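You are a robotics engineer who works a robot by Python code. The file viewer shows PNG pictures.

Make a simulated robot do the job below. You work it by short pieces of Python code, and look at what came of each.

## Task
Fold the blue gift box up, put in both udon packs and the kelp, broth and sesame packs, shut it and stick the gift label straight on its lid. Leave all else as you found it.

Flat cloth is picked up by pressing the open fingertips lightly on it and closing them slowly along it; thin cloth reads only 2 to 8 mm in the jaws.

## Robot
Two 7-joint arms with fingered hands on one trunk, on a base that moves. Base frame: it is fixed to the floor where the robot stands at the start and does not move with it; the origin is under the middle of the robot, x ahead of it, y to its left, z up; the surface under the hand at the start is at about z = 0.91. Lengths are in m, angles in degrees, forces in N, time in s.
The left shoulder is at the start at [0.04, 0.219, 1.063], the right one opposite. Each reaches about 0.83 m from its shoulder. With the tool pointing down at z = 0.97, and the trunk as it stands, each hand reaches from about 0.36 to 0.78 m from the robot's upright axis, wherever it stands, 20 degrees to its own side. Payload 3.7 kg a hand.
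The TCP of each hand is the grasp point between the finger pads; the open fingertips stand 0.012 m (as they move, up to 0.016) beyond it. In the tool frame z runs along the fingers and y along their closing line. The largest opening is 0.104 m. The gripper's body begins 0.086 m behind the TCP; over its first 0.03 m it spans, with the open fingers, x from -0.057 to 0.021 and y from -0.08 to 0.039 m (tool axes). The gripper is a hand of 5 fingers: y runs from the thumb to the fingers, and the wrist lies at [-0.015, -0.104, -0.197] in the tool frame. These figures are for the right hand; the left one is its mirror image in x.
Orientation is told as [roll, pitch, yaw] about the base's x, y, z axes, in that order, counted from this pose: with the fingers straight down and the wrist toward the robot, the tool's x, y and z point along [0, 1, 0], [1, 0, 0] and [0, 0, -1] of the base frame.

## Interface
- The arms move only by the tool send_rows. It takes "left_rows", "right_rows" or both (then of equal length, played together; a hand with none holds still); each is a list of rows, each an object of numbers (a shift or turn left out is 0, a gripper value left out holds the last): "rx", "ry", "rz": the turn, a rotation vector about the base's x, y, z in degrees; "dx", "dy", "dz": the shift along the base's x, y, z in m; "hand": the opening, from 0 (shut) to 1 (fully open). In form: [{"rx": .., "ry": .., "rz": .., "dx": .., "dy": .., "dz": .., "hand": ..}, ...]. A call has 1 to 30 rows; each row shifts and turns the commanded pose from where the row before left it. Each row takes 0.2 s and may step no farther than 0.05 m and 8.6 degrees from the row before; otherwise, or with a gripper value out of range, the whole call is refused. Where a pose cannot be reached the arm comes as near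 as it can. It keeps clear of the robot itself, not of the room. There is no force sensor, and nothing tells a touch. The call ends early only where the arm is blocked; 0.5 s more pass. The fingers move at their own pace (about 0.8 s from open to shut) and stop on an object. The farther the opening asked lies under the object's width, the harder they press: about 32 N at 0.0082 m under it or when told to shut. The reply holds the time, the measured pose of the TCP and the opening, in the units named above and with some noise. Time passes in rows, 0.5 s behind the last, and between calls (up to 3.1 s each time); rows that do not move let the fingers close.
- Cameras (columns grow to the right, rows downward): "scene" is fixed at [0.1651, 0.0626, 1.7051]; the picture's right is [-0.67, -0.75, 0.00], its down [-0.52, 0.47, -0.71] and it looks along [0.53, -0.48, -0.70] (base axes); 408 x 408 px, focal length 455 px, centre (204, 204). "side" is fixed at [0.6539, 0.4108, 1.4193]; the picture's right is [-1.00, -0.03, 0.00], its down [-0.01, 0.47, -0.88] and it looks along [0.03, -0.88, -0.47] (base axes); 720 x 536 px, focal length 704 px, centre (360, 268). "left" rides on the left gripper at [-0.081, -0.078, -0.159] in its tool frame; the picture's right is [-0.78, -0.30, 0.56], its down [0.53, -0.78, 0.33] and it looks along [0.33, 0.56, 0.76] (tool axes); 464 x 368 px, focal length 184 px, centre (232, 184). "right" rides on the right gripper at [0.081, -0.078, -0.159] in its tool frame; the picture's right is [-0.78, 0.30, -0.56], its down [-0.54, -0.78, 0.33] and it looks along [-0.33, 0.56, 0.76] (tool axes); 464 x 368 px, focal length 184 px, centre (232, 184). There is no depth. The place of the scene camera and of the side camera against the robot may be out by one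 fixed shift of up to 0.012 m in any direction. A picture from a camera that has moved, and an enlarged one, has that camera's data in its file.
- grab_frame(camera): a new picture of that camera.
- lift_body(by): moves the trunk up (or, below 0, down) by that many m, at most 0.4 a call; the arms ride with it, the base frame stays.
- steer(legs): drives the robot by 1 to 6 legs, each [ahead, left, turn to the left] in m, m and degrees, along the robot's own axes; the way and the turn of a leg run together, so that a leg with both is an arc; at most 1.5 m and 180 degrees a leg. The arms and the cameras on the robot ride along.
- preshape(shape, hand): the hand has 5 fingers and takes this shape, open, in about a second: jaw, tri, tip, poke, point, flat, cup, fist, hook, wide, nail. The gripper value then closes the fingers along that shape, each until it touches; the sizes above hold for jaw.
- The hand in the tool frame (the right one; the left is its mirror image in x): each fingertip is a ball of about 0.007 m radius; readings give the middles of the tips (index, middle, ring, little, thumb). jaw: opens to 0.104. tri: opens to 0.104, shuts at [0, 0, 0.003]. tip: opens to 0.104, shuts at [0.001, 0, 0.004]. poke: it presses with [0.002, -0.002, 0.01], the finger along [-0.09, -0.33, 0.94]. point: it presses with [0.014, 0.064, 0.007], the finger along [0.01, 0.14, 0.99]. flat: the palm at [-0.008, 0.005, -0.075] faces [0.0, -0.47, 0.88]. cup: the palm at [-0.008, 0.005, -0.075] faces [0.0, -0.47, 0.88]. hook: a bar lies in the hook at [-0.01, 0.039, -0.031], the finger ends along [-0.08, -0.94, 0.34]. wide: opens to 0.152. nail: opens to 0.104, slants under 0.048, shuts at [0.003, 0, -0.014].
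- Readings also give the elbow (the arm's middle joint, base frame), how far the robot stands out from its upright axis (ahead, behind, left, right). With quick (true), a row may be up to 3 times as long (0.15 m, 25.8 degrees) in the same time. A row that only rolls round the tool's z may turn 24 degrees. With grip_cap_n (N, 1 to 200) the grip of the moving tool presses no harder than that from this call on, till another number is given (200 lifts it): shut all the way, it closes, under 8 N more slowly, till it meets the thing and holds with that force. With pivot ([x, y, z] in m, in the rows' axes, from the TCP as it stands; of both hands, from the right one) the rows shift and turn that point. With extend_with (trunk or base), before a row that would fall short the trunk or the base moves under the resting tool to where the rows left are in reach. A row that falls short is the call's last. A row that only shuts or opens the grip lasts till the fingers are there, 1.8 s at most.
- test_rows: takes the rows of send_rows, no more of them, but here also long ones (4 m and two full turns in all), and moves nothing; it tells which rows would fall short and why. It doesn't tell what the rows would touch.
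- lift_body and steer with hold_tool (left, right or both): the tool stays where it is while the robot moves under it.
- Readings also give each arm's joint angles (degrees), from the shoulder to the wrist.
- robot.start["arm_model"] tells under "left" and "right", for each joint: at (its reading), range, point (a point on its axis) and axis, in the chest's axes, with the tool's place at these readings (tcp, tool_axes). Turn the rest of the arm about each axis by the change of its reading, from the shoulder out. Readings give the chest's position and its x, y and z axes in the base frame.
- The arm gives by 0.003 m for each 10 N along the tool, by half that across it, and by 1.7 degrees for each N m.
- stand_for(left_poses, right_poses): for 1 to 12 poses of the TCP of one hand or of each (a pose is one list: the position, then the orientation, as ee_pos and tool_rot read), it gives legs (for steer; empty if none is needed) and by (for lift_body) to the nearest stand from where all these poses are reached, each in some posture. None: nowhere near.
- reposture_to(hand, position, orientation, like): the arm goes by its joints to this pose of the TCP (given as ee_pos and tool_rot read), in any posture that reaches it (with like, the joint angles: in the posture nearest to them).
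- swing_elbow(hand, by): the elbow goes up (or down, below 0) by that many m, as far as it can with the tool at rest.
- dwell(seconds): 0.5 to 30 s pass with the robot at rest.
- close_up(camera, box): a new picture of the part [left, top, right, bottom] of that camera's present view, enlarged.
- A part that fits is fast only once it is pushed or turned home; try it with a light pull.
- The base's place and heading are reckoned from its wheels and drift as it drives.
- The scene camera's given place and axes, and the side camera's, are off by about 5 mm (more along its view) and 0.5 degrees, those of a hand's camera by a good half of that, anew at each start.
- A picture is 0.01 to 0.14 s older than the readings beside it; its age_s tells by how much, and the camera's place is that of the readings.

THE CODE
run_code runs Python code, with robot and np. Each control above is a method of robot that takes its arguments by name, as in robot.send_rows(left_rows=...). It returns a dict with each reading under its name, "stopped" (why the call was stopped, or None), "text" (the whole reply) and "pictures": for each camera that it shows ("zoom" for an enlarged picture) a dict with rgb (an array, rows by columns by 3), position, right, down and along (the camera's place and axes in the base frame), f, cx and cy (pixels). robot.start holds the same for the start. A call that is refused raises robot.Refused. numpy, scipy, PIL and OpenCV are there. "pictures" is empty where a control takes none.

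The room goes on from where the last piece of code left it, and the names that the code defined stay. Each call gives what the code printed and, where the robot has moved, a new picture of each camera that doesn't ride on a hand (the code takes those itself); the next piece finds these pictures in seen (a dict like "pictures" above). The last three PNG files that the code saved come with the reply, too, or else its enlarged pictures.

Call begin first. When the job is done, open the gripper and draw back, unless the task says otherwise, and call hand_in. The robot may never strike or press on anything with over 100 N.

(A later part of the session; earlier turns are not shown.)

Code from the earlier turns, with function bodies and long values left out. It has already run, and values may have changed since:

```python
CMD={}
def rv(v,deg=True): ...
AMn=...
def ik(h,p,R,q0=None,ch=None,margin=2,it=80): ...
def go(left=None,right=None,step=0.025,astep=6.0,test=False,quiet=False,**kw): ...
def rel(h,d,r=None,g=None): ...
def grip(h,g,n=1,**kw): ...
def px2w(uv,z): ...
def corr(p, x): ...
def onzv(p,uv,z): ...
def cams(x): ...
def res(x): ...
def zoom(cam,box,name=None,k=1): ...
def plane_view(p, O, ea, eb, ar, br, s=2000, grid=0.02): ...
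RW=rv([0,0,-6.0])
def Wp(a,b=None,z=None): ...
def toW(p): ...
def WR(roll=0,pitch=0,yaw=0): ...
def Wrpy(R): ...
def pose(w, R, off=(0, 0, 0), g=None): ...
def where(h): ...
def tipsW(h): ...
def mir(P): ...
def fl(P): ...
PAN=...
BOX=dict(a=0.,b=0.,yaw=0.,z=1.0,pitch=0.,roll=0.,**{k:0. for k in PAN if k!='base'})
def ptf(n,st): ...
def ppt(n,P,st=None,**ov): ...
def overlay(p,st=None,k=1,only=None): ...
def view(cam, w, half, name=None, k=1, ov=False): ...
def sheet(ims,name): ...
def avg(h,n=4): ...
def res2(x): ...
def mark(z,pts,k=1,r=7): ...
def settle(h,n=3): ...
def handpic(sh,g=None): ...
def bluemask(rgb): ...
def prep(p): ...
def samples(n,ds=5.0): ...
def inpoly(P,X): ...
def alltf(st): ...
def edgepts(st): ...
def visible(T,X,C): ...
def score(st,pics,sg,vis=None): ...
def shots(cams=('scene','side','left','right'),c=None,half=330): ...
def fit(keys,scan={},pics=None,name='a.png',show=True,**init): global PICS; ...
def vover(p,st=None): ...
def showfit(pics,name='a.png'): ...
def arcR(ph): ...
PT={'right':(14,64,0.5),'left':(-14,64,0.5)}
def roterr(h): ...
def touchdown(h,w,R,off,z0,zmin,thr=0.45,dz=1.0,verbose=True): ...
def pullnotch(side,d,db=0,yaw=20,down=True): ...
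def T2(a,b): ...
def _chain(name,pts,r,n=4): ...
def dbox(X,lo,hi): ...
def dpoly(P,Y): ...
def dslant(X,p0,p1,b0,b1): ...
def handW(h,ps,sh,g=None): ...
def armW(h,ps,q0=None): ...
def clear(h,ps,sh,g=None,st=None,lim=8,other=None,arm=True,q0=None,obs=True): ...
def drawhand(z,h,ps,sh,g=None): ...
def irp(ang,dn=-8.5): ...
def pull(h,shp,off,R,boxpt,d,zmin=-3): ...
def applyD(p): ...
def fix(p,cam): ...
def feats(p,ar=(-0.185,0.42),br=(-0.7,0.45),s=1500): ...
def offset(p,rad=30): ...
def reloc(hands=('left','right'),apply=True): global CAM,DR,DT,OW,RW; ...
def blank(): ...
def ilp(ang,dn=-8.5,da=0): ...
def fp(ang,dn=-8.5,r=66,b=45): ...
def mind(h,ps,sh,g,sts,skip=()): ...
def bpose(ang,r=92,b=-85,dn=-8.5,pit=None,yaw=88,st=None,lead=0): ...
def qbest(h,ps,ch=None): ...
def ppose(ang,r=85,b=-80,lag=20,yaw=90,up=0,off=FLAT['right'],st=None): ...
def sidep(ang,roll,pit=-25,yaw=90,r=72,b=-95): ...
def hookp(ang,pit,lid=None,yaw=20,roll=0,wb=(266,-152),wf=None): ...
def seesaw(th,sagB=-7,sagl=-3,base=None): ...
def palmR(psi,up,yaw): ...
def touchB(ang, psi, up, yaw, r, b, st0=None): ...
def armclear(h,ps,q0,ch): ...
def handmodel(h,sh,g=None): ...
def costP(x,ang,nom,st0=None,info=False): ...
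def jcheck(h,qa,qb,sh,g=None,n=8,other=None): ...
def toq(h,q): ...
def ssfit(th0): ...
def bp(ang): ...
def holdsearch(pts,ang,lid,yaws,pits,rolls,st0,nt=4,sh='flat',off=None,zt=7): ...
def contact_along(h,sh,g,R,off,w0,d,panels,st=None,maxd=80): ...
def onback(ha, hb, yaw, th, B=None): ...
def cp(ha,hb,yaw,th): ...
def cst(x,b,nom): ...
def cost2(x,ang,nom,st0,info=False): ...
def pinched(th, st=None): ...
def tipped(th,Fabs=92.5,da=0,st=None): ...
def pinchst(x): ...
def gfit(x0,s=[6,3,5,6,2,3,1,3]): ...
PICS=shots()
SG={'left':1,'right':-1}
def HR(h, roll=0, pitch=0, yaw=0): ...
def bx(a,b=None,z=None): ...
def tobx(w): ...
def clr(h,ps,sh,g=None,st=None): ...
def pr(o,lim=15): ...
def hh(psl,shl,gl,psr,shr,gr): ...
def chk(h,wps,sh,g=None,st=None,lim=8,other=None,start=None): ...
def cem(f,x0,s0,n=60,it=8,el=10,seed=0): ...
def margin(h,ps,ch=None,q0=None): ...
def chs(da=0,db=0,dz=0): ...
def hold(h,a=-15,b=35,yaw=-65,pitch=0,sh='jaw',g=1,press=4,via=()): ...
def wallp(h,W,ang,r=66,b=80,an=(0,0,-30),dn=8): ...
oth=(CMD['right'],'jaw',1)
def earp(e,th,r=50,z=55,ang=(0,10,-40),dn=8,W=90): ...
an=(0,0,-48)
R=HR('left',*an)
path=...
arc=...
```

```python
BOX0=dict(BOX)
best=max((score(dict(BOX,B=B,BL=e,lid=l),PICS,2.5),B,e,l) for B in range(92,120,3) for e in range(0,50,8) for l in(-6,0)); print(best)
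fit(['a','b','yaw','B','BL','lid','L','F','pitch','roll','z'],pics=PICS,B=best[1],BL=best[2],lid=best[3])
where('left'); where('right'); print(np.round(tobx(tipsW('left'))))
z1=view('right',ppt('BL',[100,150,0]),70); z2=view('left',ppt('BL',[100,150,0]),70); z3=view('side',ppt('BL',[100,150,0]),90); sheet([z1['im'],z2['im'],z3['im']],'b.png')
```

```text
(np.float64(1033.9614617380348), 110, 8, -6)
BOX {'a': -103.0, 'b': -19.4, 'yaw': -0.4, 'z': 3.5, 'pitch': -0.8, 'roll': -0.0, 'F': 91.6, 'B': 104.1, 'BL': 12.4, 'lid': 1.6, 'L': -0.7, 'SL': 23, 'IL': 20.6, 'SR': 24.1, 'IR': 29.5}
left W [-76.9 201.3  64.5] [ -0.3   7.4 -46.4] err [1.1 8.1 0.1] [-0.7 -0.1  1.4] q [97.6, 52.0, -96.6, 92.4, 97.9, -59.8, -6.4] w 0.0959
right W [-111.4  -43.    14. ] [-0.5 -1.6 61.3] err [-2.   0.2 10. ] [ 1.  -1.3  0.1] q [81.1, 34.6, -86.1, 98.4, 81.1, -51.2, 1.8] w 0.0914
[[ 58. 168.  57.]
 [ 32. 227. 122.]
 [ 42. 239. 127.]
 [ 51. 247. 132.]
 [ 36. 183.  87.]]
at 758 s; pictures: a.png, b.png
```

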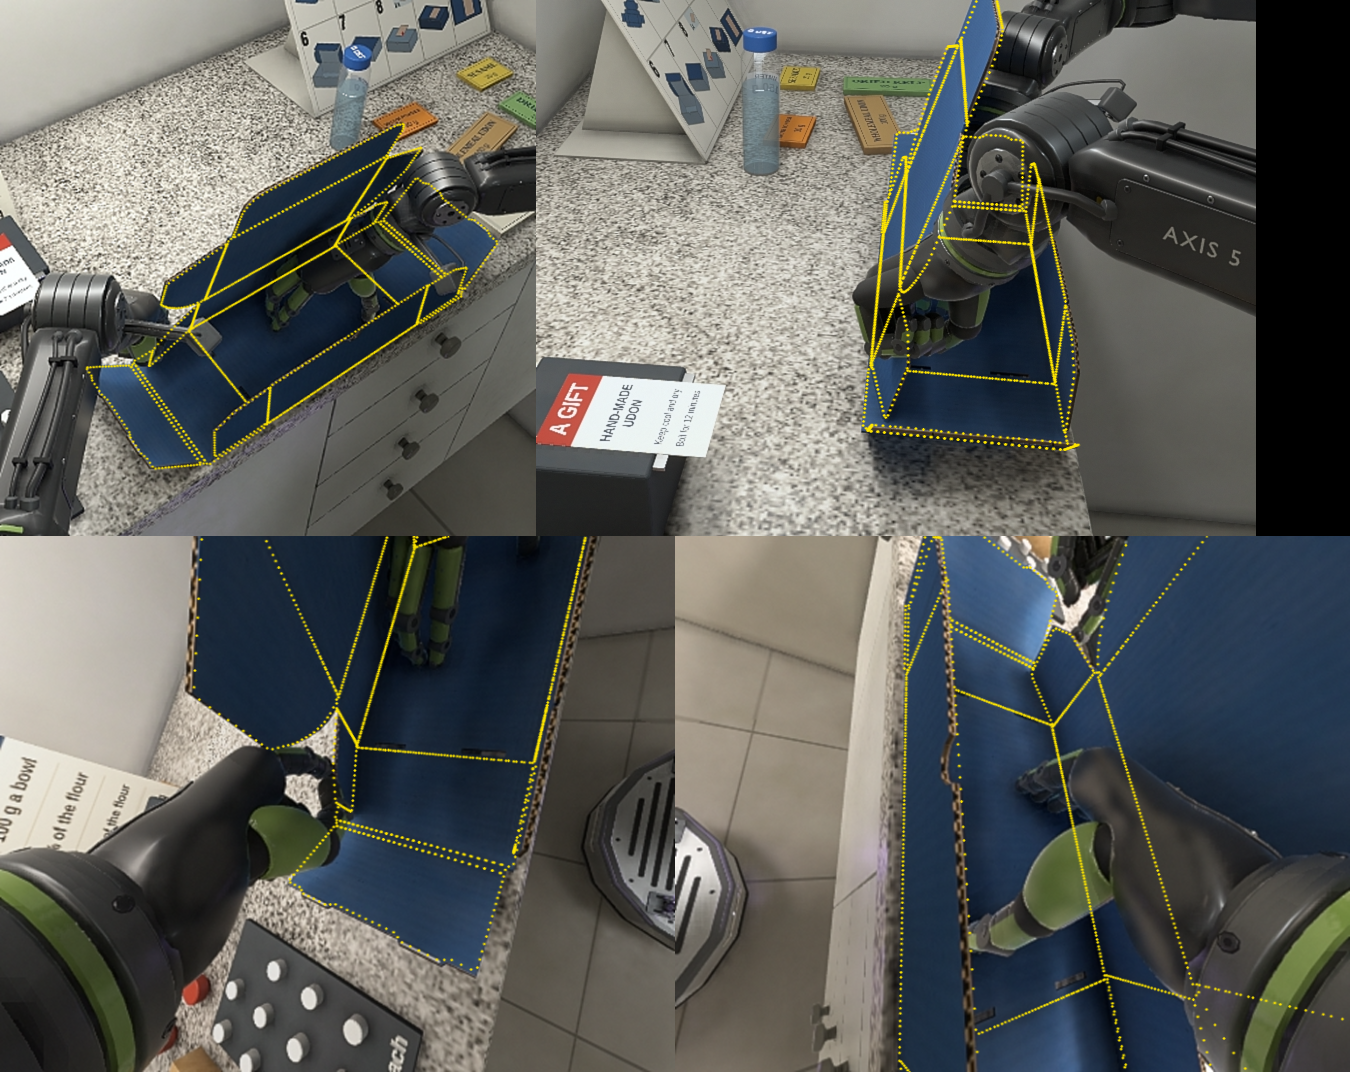

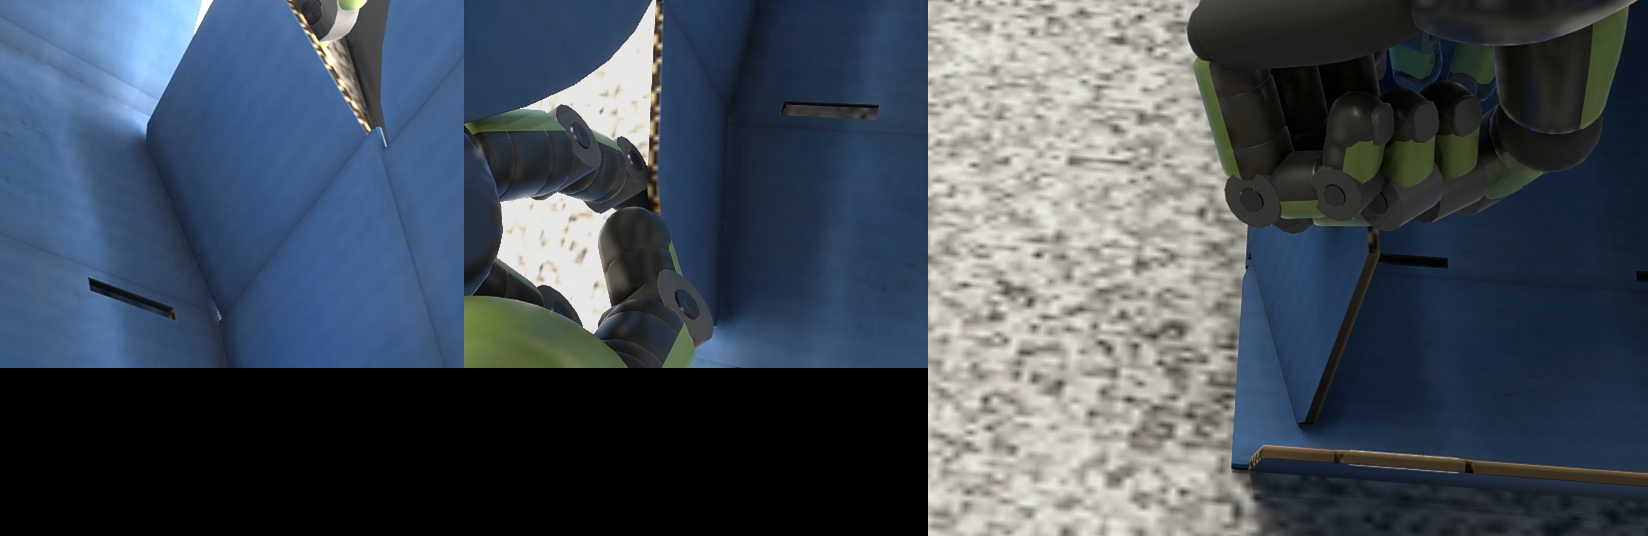

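```python
BOX.update(z=1,pitch=0,roll=0)
R=HR('left',0,0,-48)
go(left=[rel('left',RW@np.array([0.012,0.012,0])),pose(bx(100,178,56),R,PT['left'])],step=0.008,quiet=True)
go(right=rel('right',[0,0,0.02],g=1),step=0.008,quiet=True)
fit(['a','b','yaw','B','BL','lid','F'],scan={'B':(80,104)},BL=2)
for yaw in(-15,-25,-35):
    R=HR('right',0,0,yaw); w,n,part=contact_along('right','jaw',1,R,(0,0,3),bx(-30,-25,9),rv([0,0,BOX['yaw']])[:,0],['B','lid'],st=dict(B=88))
    ps=pose(w,R,(0,0,3)); m=margin('right',ps); print(yaw,np.round(tobx(w)),n,part,pr(clr('right',ps,'jaw',1,dict(B=88)),20),round(m[0]),hh(earp('BL',137,ang=(0,10,-35)),'point',None,ps,'jaw',1))
```

```text
BOX {'a': -104.5, 'b': -22.4, 'yaw': 0.5, 'F': 90.9, 'B': 91.4, 'BL': 2.3, 'lid': 1.7, 'SL': 23, 'IL': 20.6, 'SR': 24.1, 'IR': 29.5}
-15 [  0. -25.   9.] B ring {'base': (-1, 'index_tip'), 'F': (10, 'thumb_tip'), 'B': (0, 'ring'), 'lid': (17, 'ring'), 'counter': (1, 'index_tip')} 37 (41, 'cam', 'cam')
-25 [ -2. -25.   9.] B little_tip {'base': (-1, 'index_tip'), 'F': (11, 'thumb_tip'), 'B': (0, 'little_tip'), 'lid': (18, 'ring'), 'counter': (1, 'index_tip')} 38 (56, 'cam', 'cam')
-35 [ -4. -25.   9.] B little {'base': (-1, 'index_tip'), 'F': (15, 'thumb_tip'), 'B': (0, 'little'), 'lid': (18, 'little'), 'counter': (1, 'index_tip')} 39 (61, 'index_tip', 'index')
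at 763 s; pictures: scene, side, a.png
```

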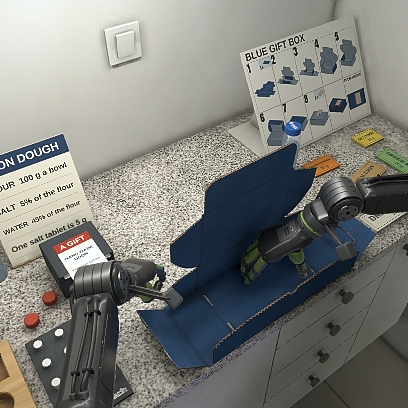

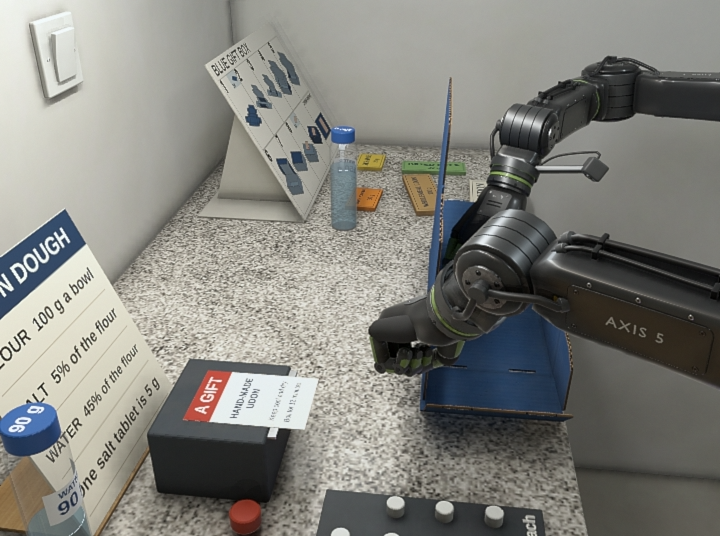

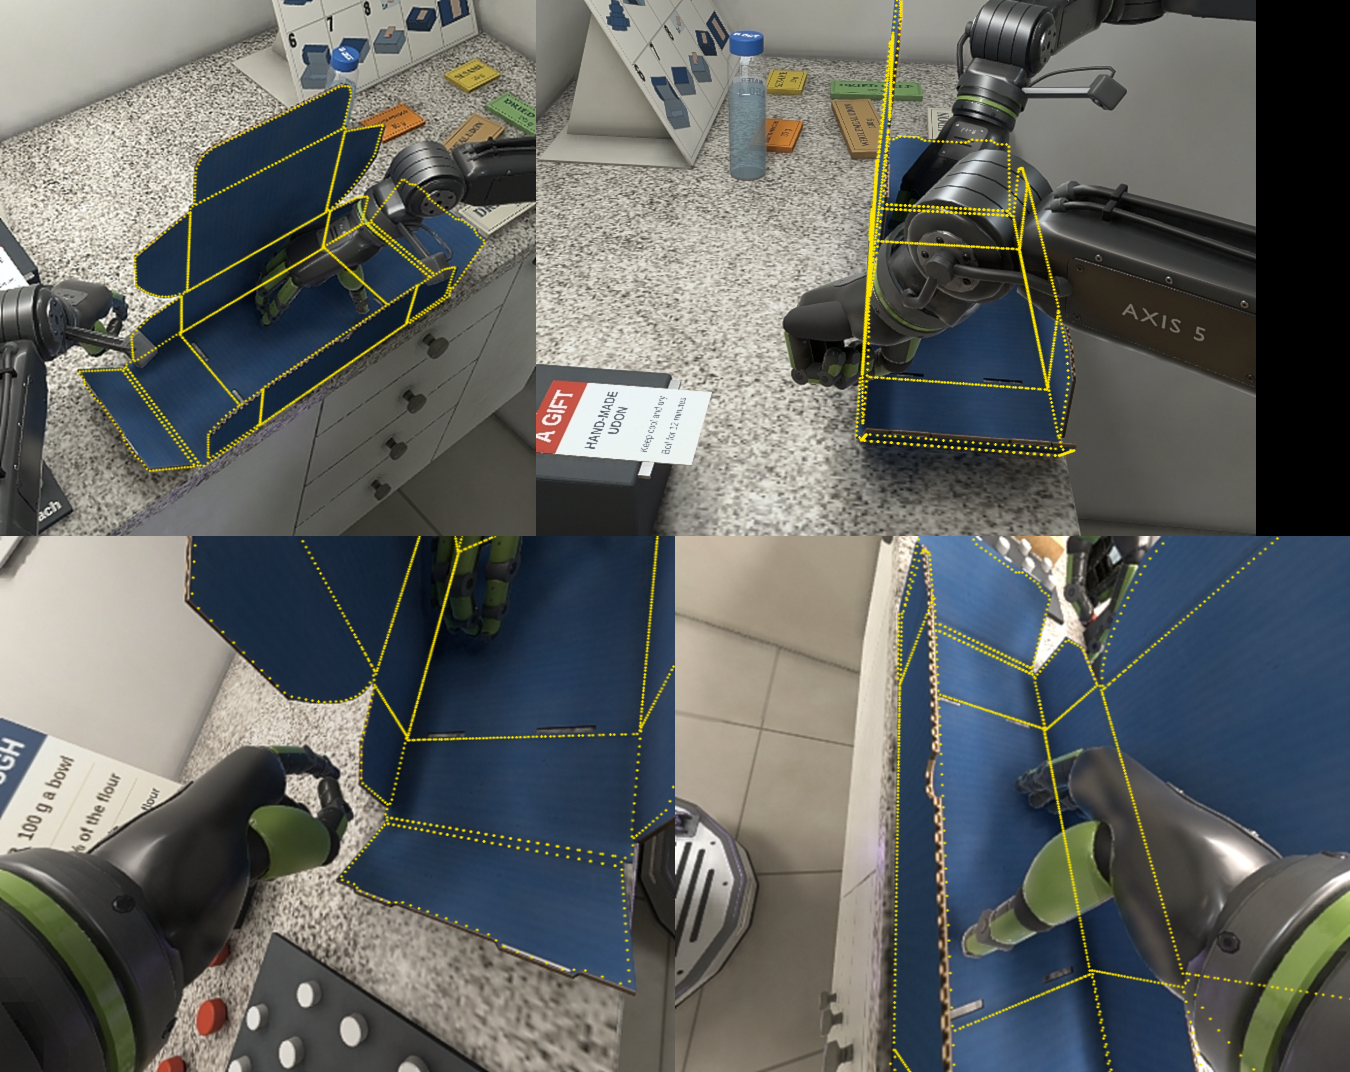

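```python
def holdB(h,b=25,yaw=-20,g=0.75,Bst=88,first=True):
    R=HR(h,0,0,yaw); w,n,part=contact_along(h,'jaw',g,R,(0,0,3),bx(-30,b*SG[h],9),rv([0,0,BOX['yaw']])[:,0],['B','lid'],st=dict(B=Bst)); print(np.round(tobx(w)),n,part)
    w0=bx(-8,b*SG[h],0); w=w*[1,1,0]
    path=([pose(w0+[0,0,130],R,(0,0,3),g)] if first else [])+[pose(w0+[0,0,22],R,(0,0,3),g)]; chk(h,path,'jaw',g,lim=6)
    go(**{h:path},quiet=True); go(**{h:pose(w+[0,0,12],R,(0,0,3))},quiet=True,step=0.005); go(**{h:pose(w+[0,0,1.5],R,(0,0,3))},quiet=True,step=0.004); where(h); print(np.round(tobx(tipsW(h)),1).tolist())
grip('right',0.75,2); holdB('right',first=False)
fit(['a','b','yaw','B','BL','lid','F'],scan={'B':(80,96)})
```

```text
[  9. -25.   9.] B little
path right {} ik 0.0 [ 84.  31. -88. 108.  53. -71.  62.] 
right W [-96.5 -48.2  13.3] [-0.4 -0.1 20.4] err [-1.1 -0.8  8.8] [-0.4 -0.2 -0. ] q [80.5, 29.7, -87.5, 104.4, 49.9, -68.8, 59.3] w 0.078
[[49.0, -5.4, 9.3], [54.2, -20.5, 10.4], [61.3, -35.8, 13.2], [63.4, -50.1, 26.7], [-36.9, -43.4, 10.6]]
BOX {'a': -104.9, 'b': -22.2, 'yaw': 0.6, 'F': 90.5, 'B': 87.6, 'BL': 2.2, 'lid': 1.2, 'SL': 23, 'IL': 20.6, 'SR': 24.1, 'IR': 29.5}
at 768 s; pictures: scene, side, a.png
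```

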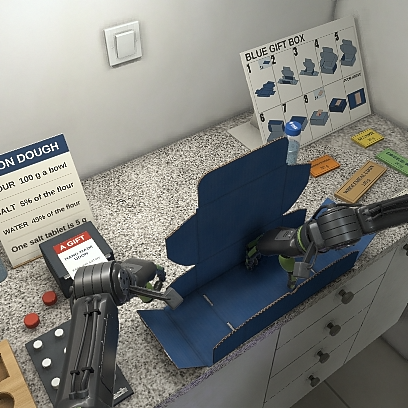

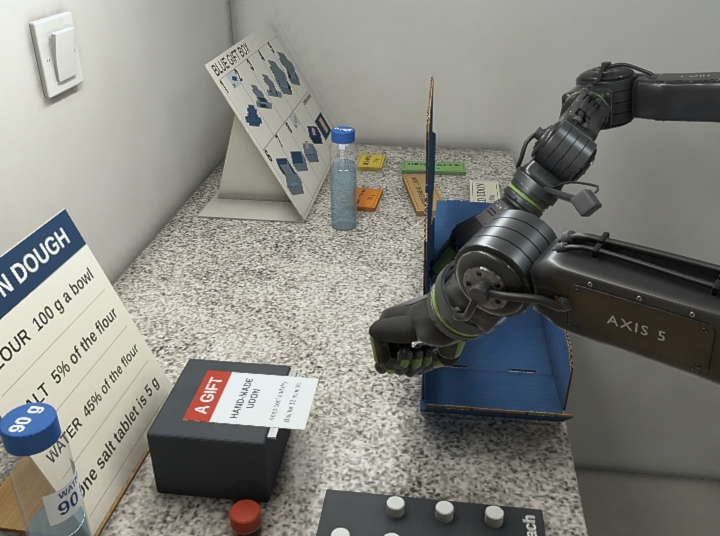

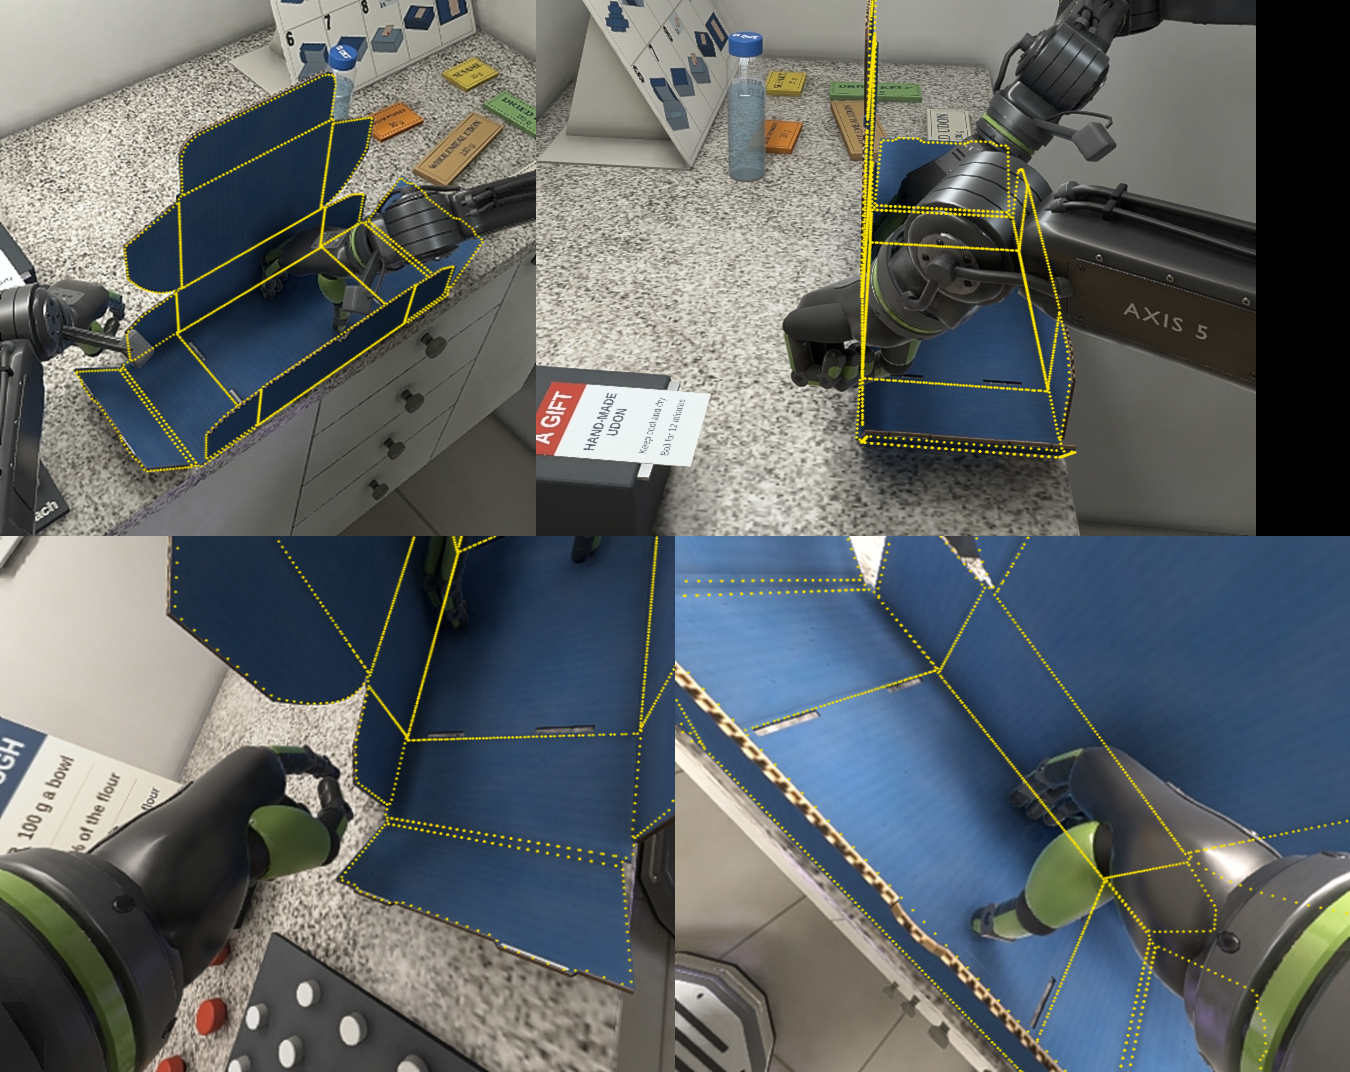

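```python
def sweep(h,pss,thr=0.8,step=0.008,lab=None):
    log=[]
    for i,ps in enumerate(pss):
        go(**{h:ps},quiet=True,step=step); e=np.linalg.norm(roterr(h)); log.append((lab[i] if lab else i,round(float(e),2)))
        if e>thr: print('LOAD',log); return False
    print(log); return True
AB=lambda th:(0,np.interp(th,[0,60,137],[0,7,10]),np.interp(th,[0,60,137],[-48,-44,-32]))
ths=[-8,6,18,30,45,60]
ok=sweep('left',[earp('BL',t,53,53,AB(t),W=88) for t in ths],lab=ths)
fit(['a','b','yaw','B','BL','lid'],scan={'BL':(0,80)})
```

```text
[(-8, 0.17), (6, 0.34), (18, 0.33), (30, 0.2), (45, 0.44), (60, 0.24)]
BOX {'a': -105.3, 'b': -22.2, 'yaw': 0.7, 'F': 90.5, 'B': 87.5, 'BL': 60.0, 'lid': 1.1, 'SL': 23, 'IL': 20.6, 'SR': 24.1, 'IR': 29.5}
at 774 s; pictures: scene, side, a.png
```

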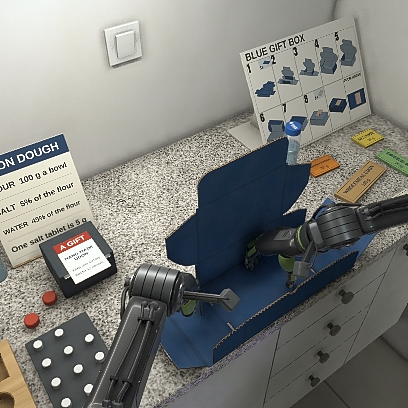

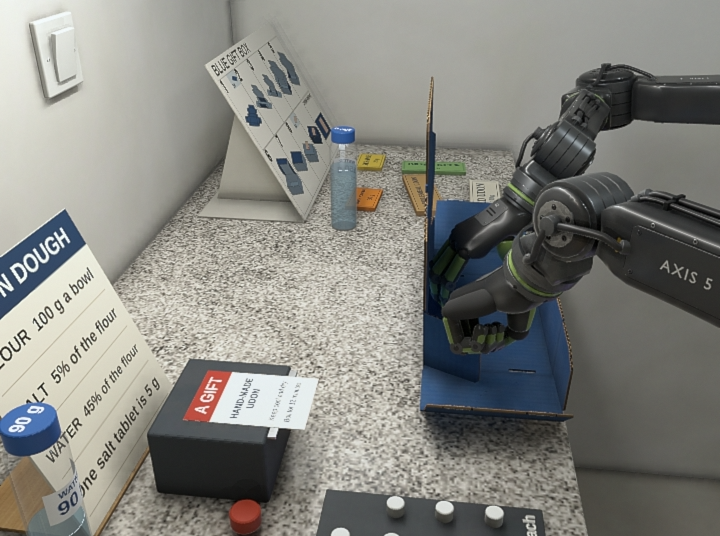

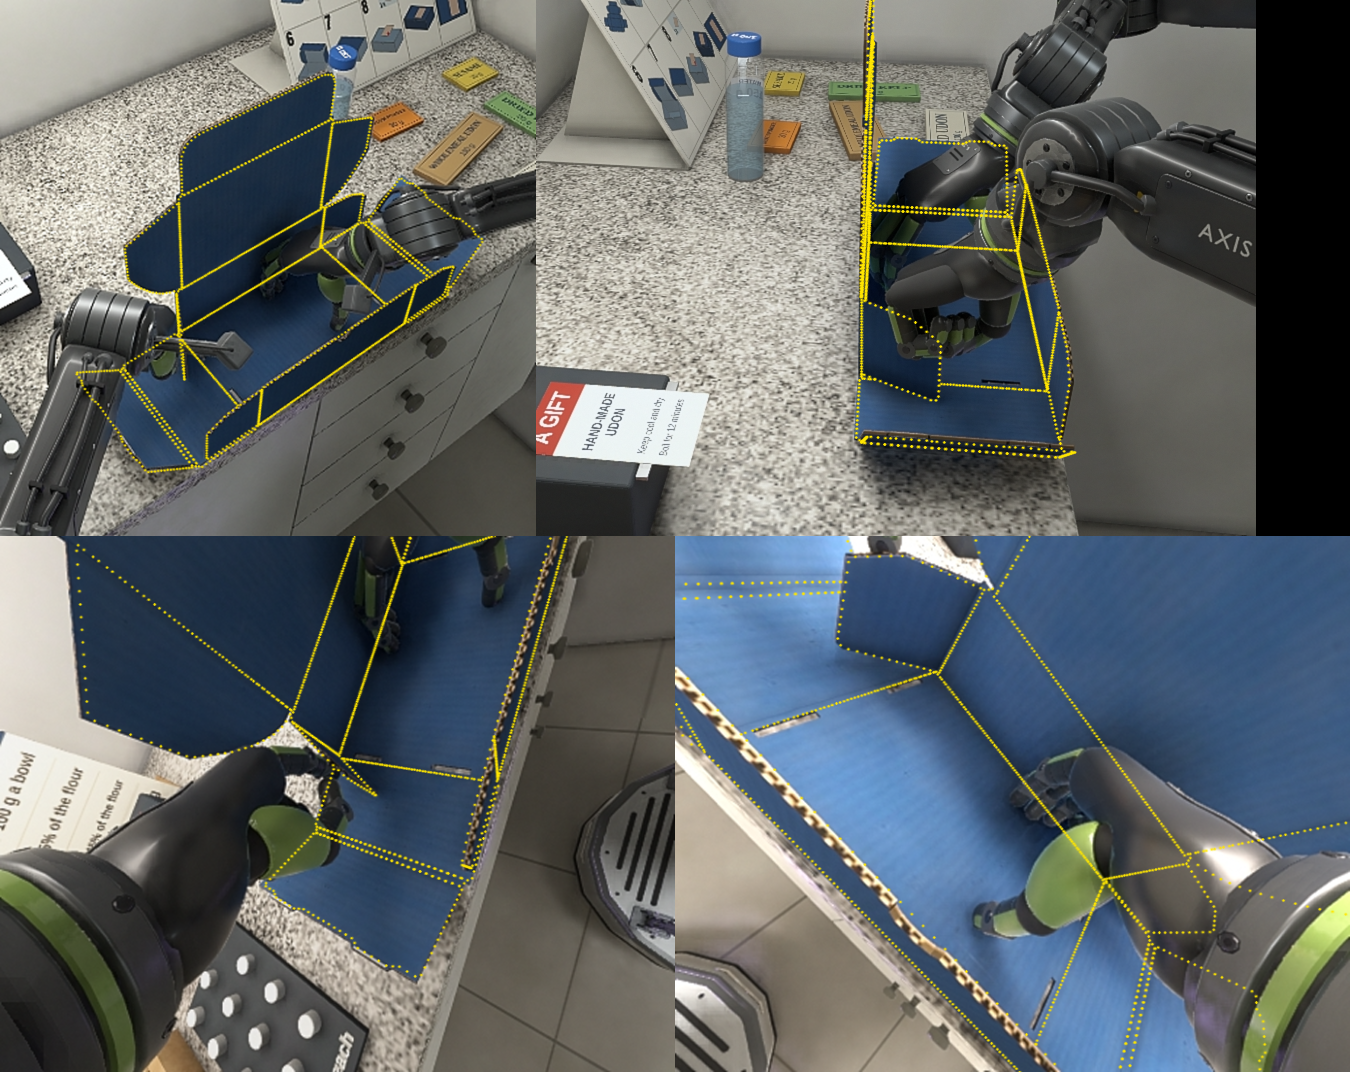

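```python
ths=[75,90,105,120,135]
print(hh(earp('BL',135,53,50,AB(135),W=86),'point',None,CMD['right'],'jaw',0.75),pr(clr('left',earp('BL',135,53,50,AB(135),W=86),'point',st=dict(BL=135,B=86))))
ok=sweep('left',[earp('BL',t,53,51,AB(t),W=np.interp(t,[90,135],[88,86])) for t in ths],lab=ths)
fit(['a','b','yaw','B','BL','lid'],scan={'B':(70,90),'BL':(100,145)},BL=130)
```

```text
(46, 'cam', 'cam') {'BL': (0, 'index_tip')}
[(75, 0.32), (90, 0.15), (105, 0.26), (120, 0.12), (135, 0.24)]
BOX {'a': -105.1, 'b': -22.7, 'yaw': 0.6, 'F': 90.5, 'B': 84.6, 'BL': 133.8, 'lid': 1.6, 'SL': 23, 'IL': 20.6, 'SR': 24.1, 'IR': 29.5}
at 779 s; pictures: scene, side, a.png
```

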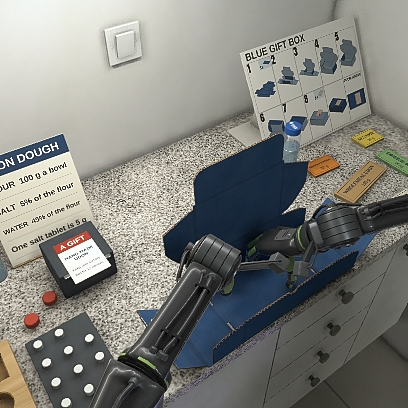

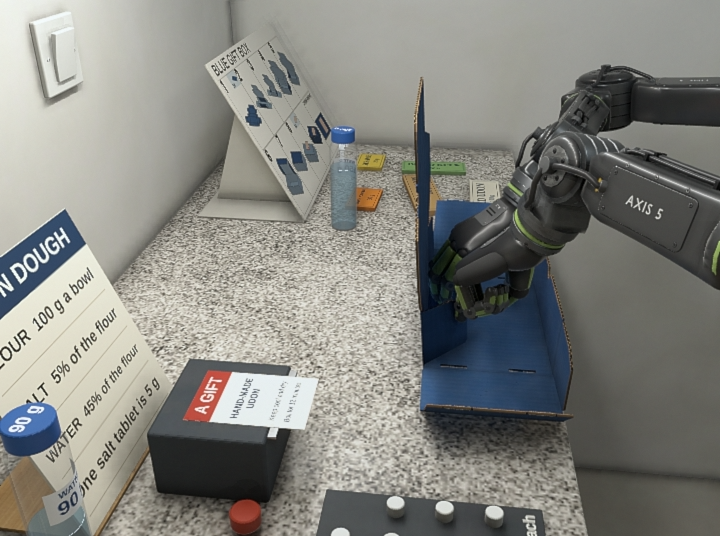

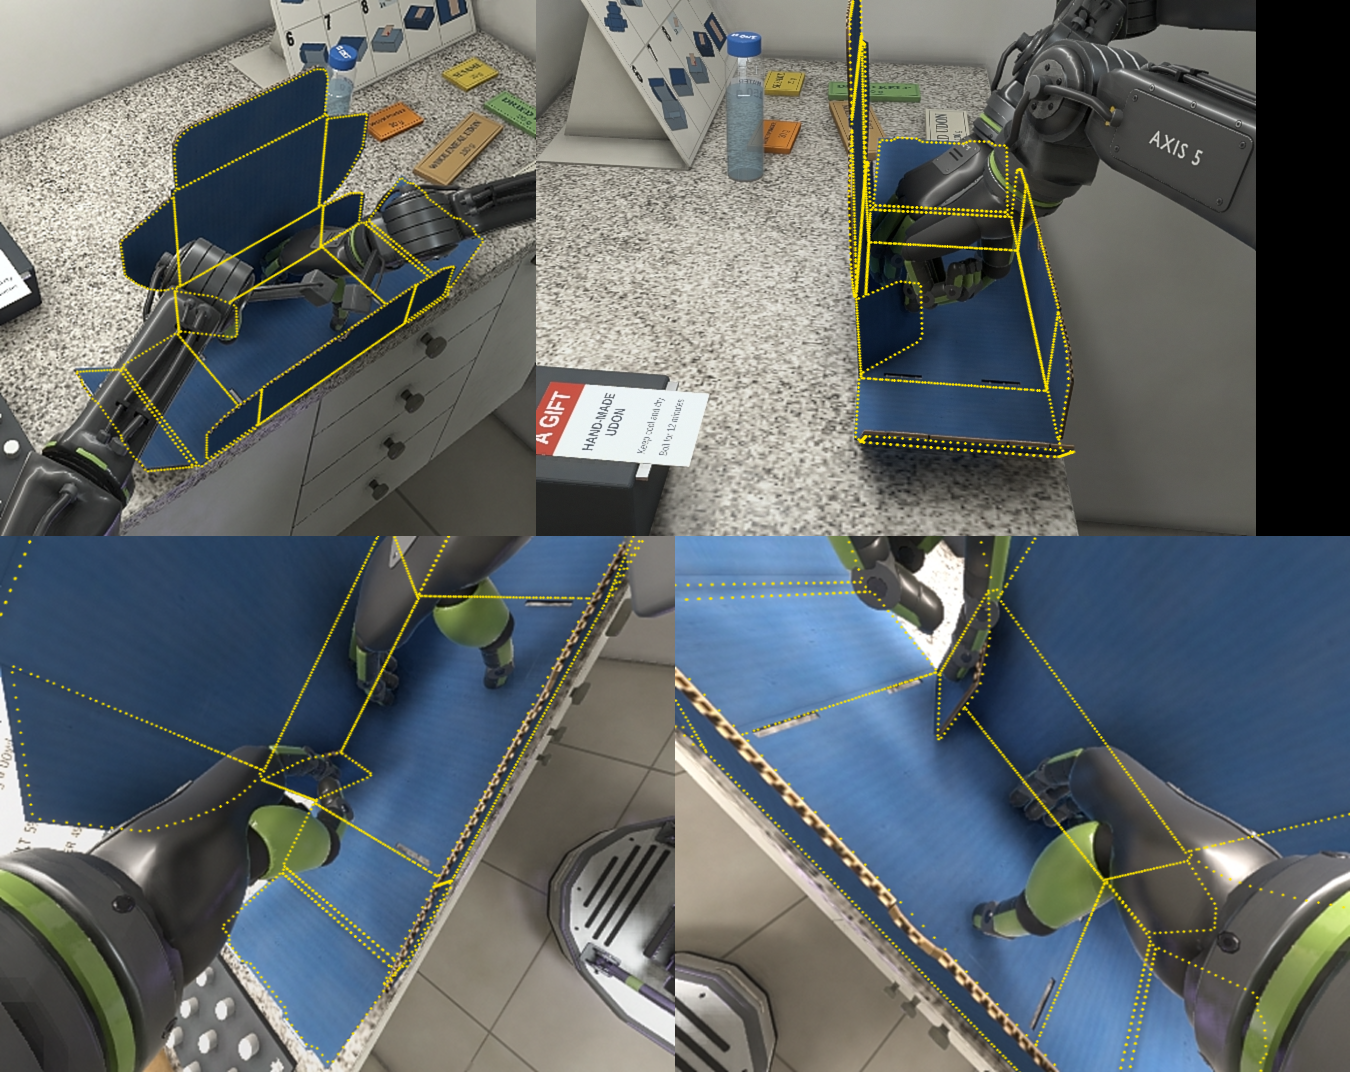

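```python
go(left=[earp('BL',t,53,51,AB(t),W=87) for t in(120,100,80,66)],step=0.008,quiet=True)
fit(['B','BL','lid'],scan={'B':(78,92),'BL':(60,125)},BL=90)
```

```text
BOX {'a': -105.1, 'b': -22.7, 'F': 90.5, 'B': 83.3, 'BL': 86.9, 'lid': 1.8, 'SL': 23, 'IL': 20.6, 'SR': 24.1, 'IR': 29.5}
at 782 s; pictures: scene, side, a.png
```

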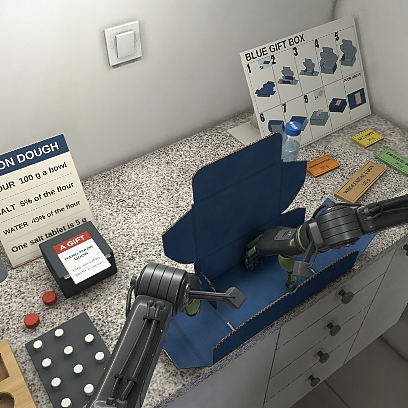

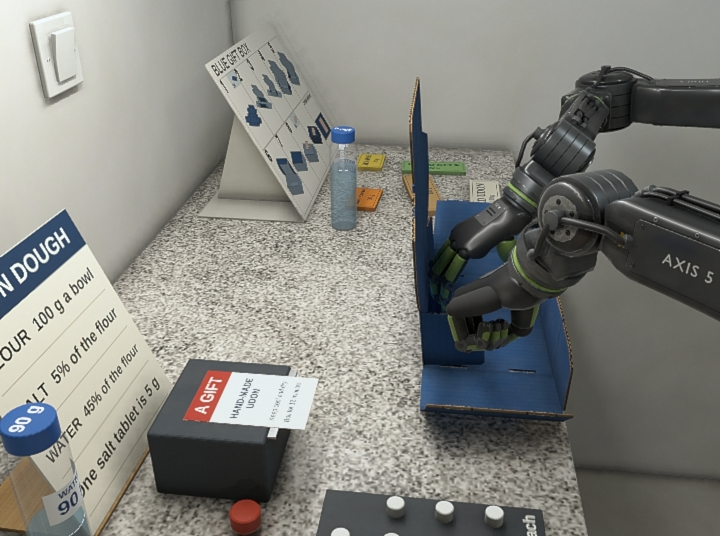

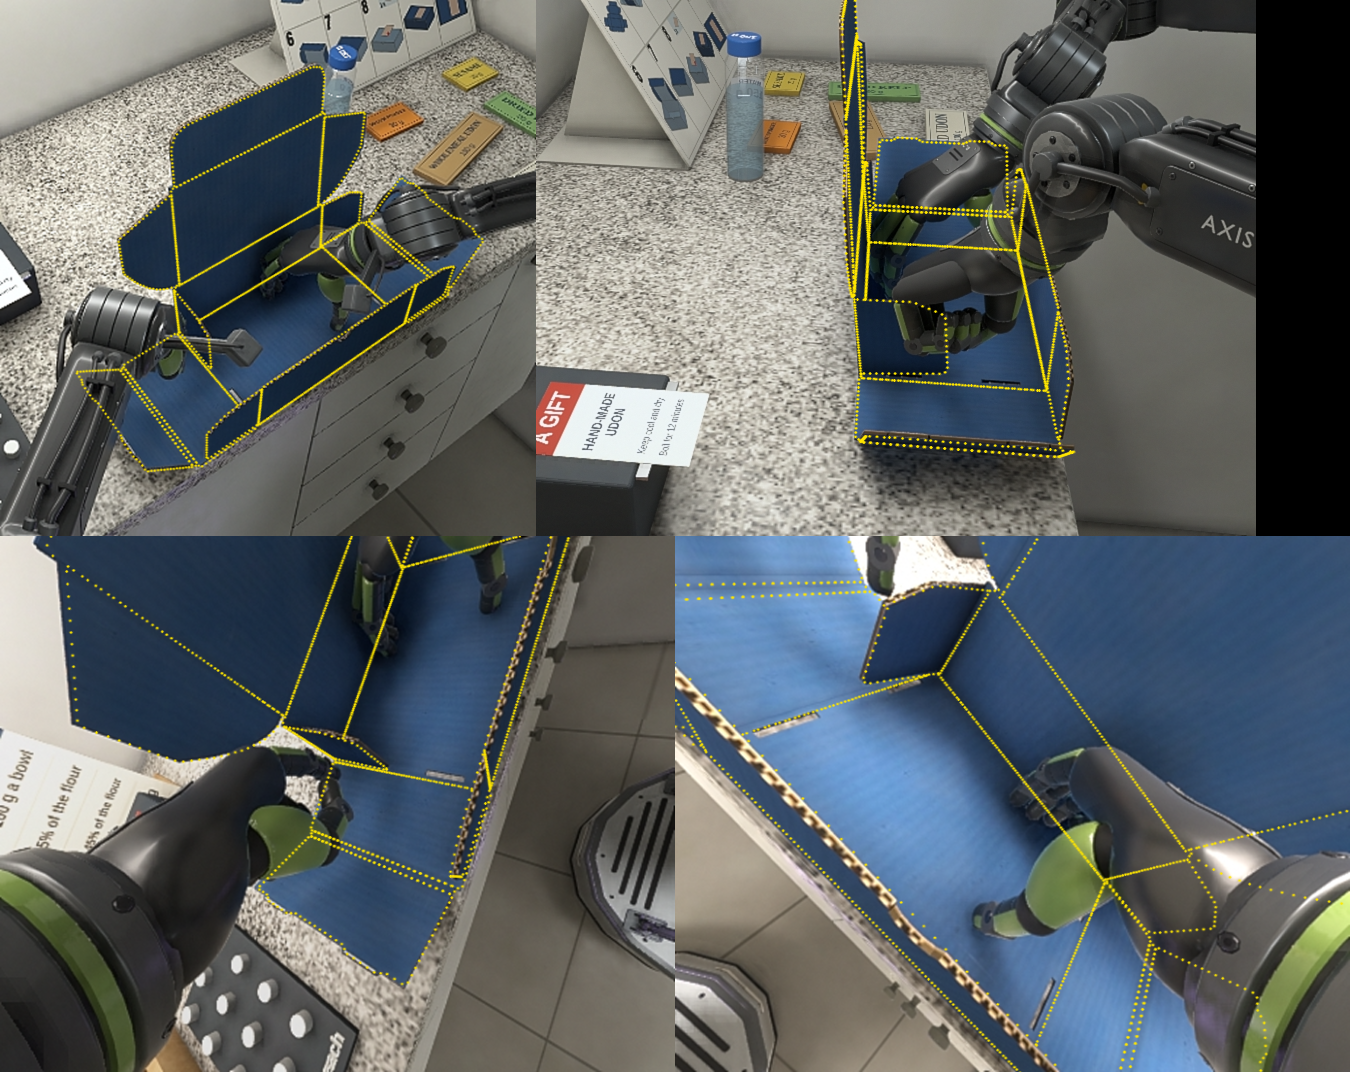

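```python
go(left=[earp('BL',t,53,51,AB(t),W=84) for t in(90,110,130,142)],step=0.008,quiet=True)
go(left=[earp('BL',t,53,51,AB(t),W=84) for t in(125,100,80,70)],step=0.008,quiet=True)
fit(['B','BL','lid'],scan={'B':(74,92),'BL':(70,125)},BL=92,show=False)
FP=[(-10,58,22,(0,-10,-10)),(0,58,22,(0,-10,-10)),(15,58,22,(0,-10,-15)),(30,57,26,(0,-8,-25)),(45,56,34,(0,-5,-35)),(60,54,44,(0,0,-42)),(75,53,51,(0,3,-45)),(90,53,52,(0,6,-48)),(115,53,53,(0,10,-48)),(141,53,55,(0,12,-48))]
for th,r,z,an in FP:
    ps=earp('FL',th,r,z,an); m=margin('left',ps); print(th,pr(clr('left',ps,'point',st=dict(FL=max(th,0))),14),round(m[0]),hh(ps,'point',None,CMD['right'],'jaw',0.75))
blank()
```

```text
BOX {'a': -105.1, 'b': -22.7, 'F': 90.5, 'B': 80.6, 'BL': 92.2, 'lid': 2.4, 'SL': 23, 'IL': 20.6, 'SR': 24.1, 'IR': 29.5}
-10 {'FL': (10, 'index_tip')} -43 (145, 'palm', 'cam')
0 {'FL': (0, 'index_tip')} -35 (145, 'palm', 'cam')
15 {'FL': (0, 'index_tip')} -18 (147, 'palm', 'cam')
30 {'FL': (0, 'index_tip'), 'IL': (8, 'little')} 5 (146, 'palm', 'cam')
45 {'FL': (0, 'index_tip'), 'IL': (13, 'little')} 13 (140, 'palm', 'cam')
60 {'FL': (0, 'index_tip')} 21 (128, 'palm', 'cam')
75 {'FL': (0, 'index_tip')} 25 (116, 'palm', 'cam')
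90 {'FL': (0, 'index_tip')} 29 (105, 'palm', 'cam')
115 {'FL': (0, 'index_tip')} 31 (83, 'palm', 'cam')
141 {'F': (8, 'thumb'), 'FL': (0, 'index')} 30 (58, 'palm', 'cam')
at 788 s; pictures: scene, side, z.png
```

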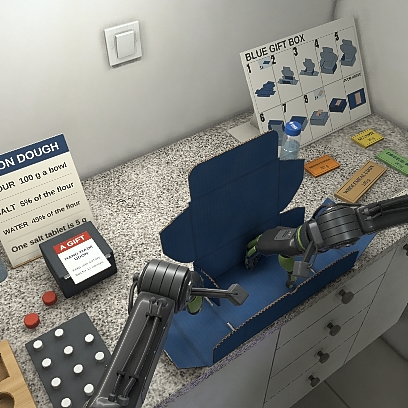

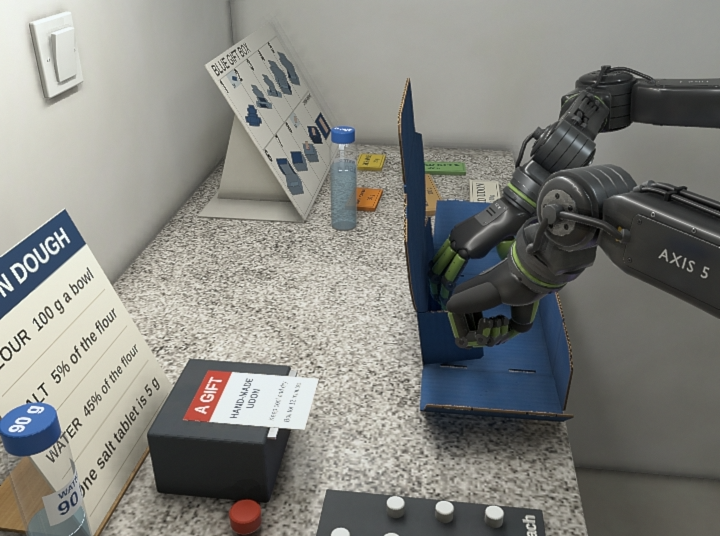

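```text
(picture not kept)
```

```python
def part_clear(h,ps,sh,panel,st,skip=('index_tip','index'),g=None):
    N,X,r=handW(h,ps,sh,g); R,t=ptf(panel,dict(BOX,**st)); d=dpoly(PAN[panel][3],(X-t)@R)-1-r; m=~np.isin(N,skip); return d[m].min(),d[N=='index'].min()
for th,r,z in((0,58,20),(20,58,22),(40,57,28)):
    out=[]
    for roll in(-10,0,10):
        for pit in(-10,0,10):
            for yaw in(-30,-40,-50):
                ps=earp('FL',th,r,z,(roll,pit,yaw)); o=clr('left',ps,'point',st=dict(FL=th)); pc=part_clear('left',ps,'point','FL',dict(FL=th)); q,e=ik('left',*ps[:2]); rg=AMn['left']['rng']
                mg=np.minimum(q-rg[:,0],rg[:,1]-q).min() if e<1e-3 else -1
                out.append((round(min(mg,12)+min(o['IL'][0],10)+min(pc[0],8)+3*min(pc[1],0)),roll,pit,yaw,round(mg),round(o['IL'][0]),round(pc[0]),round(pc[1])))
    print(th,sorted(out)[::-1][:6])
```

```text
0 [(30, 10, 10, -50, 13, 24, 12, 0), (28, 0, 10, -40, 15, 14, 16, -1), (28, -10, 0, -30, 10, 12, 27, 0), (27, 10, 10, -40, 9, 26, 15, 0), (27, 10, 0, -50, 9, 16, 19, 1), (27, 0, 10, -30, 10, 19, 18, 0)]
20 [(30, 10, 10, -40, 14, 25, 20, 0), (30, 10, 10, -50, 17, 22, 18, 0), (30, 10, 0, -50, 13, 11, 24, 1), (30, 0, 10, -30, 15, 15, 24, 0), (29, 10, 10, -30, 11, 27, 23, 0), (29, 0, 10, -40, 19, 14, 21, 0)]
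40 [(30, 10, 10, -40, 17, 34, 27, 0), (30, 10, 10, -50, 21, 32, 24, 0), (30, 10, 0, -40, 12, 21, 33, 1), (30, 10, 0, -50, 17, 19, 30, 1), (30, 0, 10, -30, 19, 24, 26, 0), (30, 0, 10, -40, 23, 22, 28, 0)]
at 788 s; pictures: none, as the robot has not moved
```

```python
FP=np.array([(-10,58,20,4,8,-40),(0,58,20,4,8,-40),(20,58,22,4,8,-40),(40,57,28,4,8,-42),(60,54,42,2,6,-44),(75,53,50,0,6,-46),(90,53,52,0,6,-48),(115,53,53,0,10,-48),(145,53,55,0,12,-48)],float)
def fe(e,th,W=90,**k):
    x=[np.interp(th,FP[:,0],FP[:,i]) for i in range(1,6)]; return earp(e,th,x[0],x[1],x[2:],W=W)
R=HR('left',4,8,-40)
path=[pose(bx(20,150,110),R,PT['left']),pose(bx(-98,175,105),R,PT['left']),pose(bx(-98,175,25),R,PT['left']),fe('FL',-8)]
chk('left',path,'point',lim=12,other=(CMD['right'],'jaw',0.75))
go(left=path,quiet=True,step=0.02)
ths=[4,16,30,45,60]; ok=sweep('left',[fe('FL',t) for t in ths],lab=ths)
fit(['a','b','yaw','F','FL','B','BL'],scan={'FL':(0,80),'F':(85,105)})
```

```text
path left {'FL': (8, 'index_tip')} ik 0.2 [  98.   71. -101.  134.   73.  -62.   27.] (118, 'index', 'cam')
[(4, 0.27), (16, 0.23), (30, 0.48), (45, 0.44), (60, 0.32)]
BOX {'a': -105.4, 'b': -22.4, 'yaw': 0.4, 'F': 92.6, 'B': 80.4, 'FL': 57.7, 'BL': 92.6, 'lid': 2.4, 'SL': 23, 'IL': 20.6, 'SR': 24.1, 'IR': 29.5}
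at 796 s; pictures: scene, side, a.png
```

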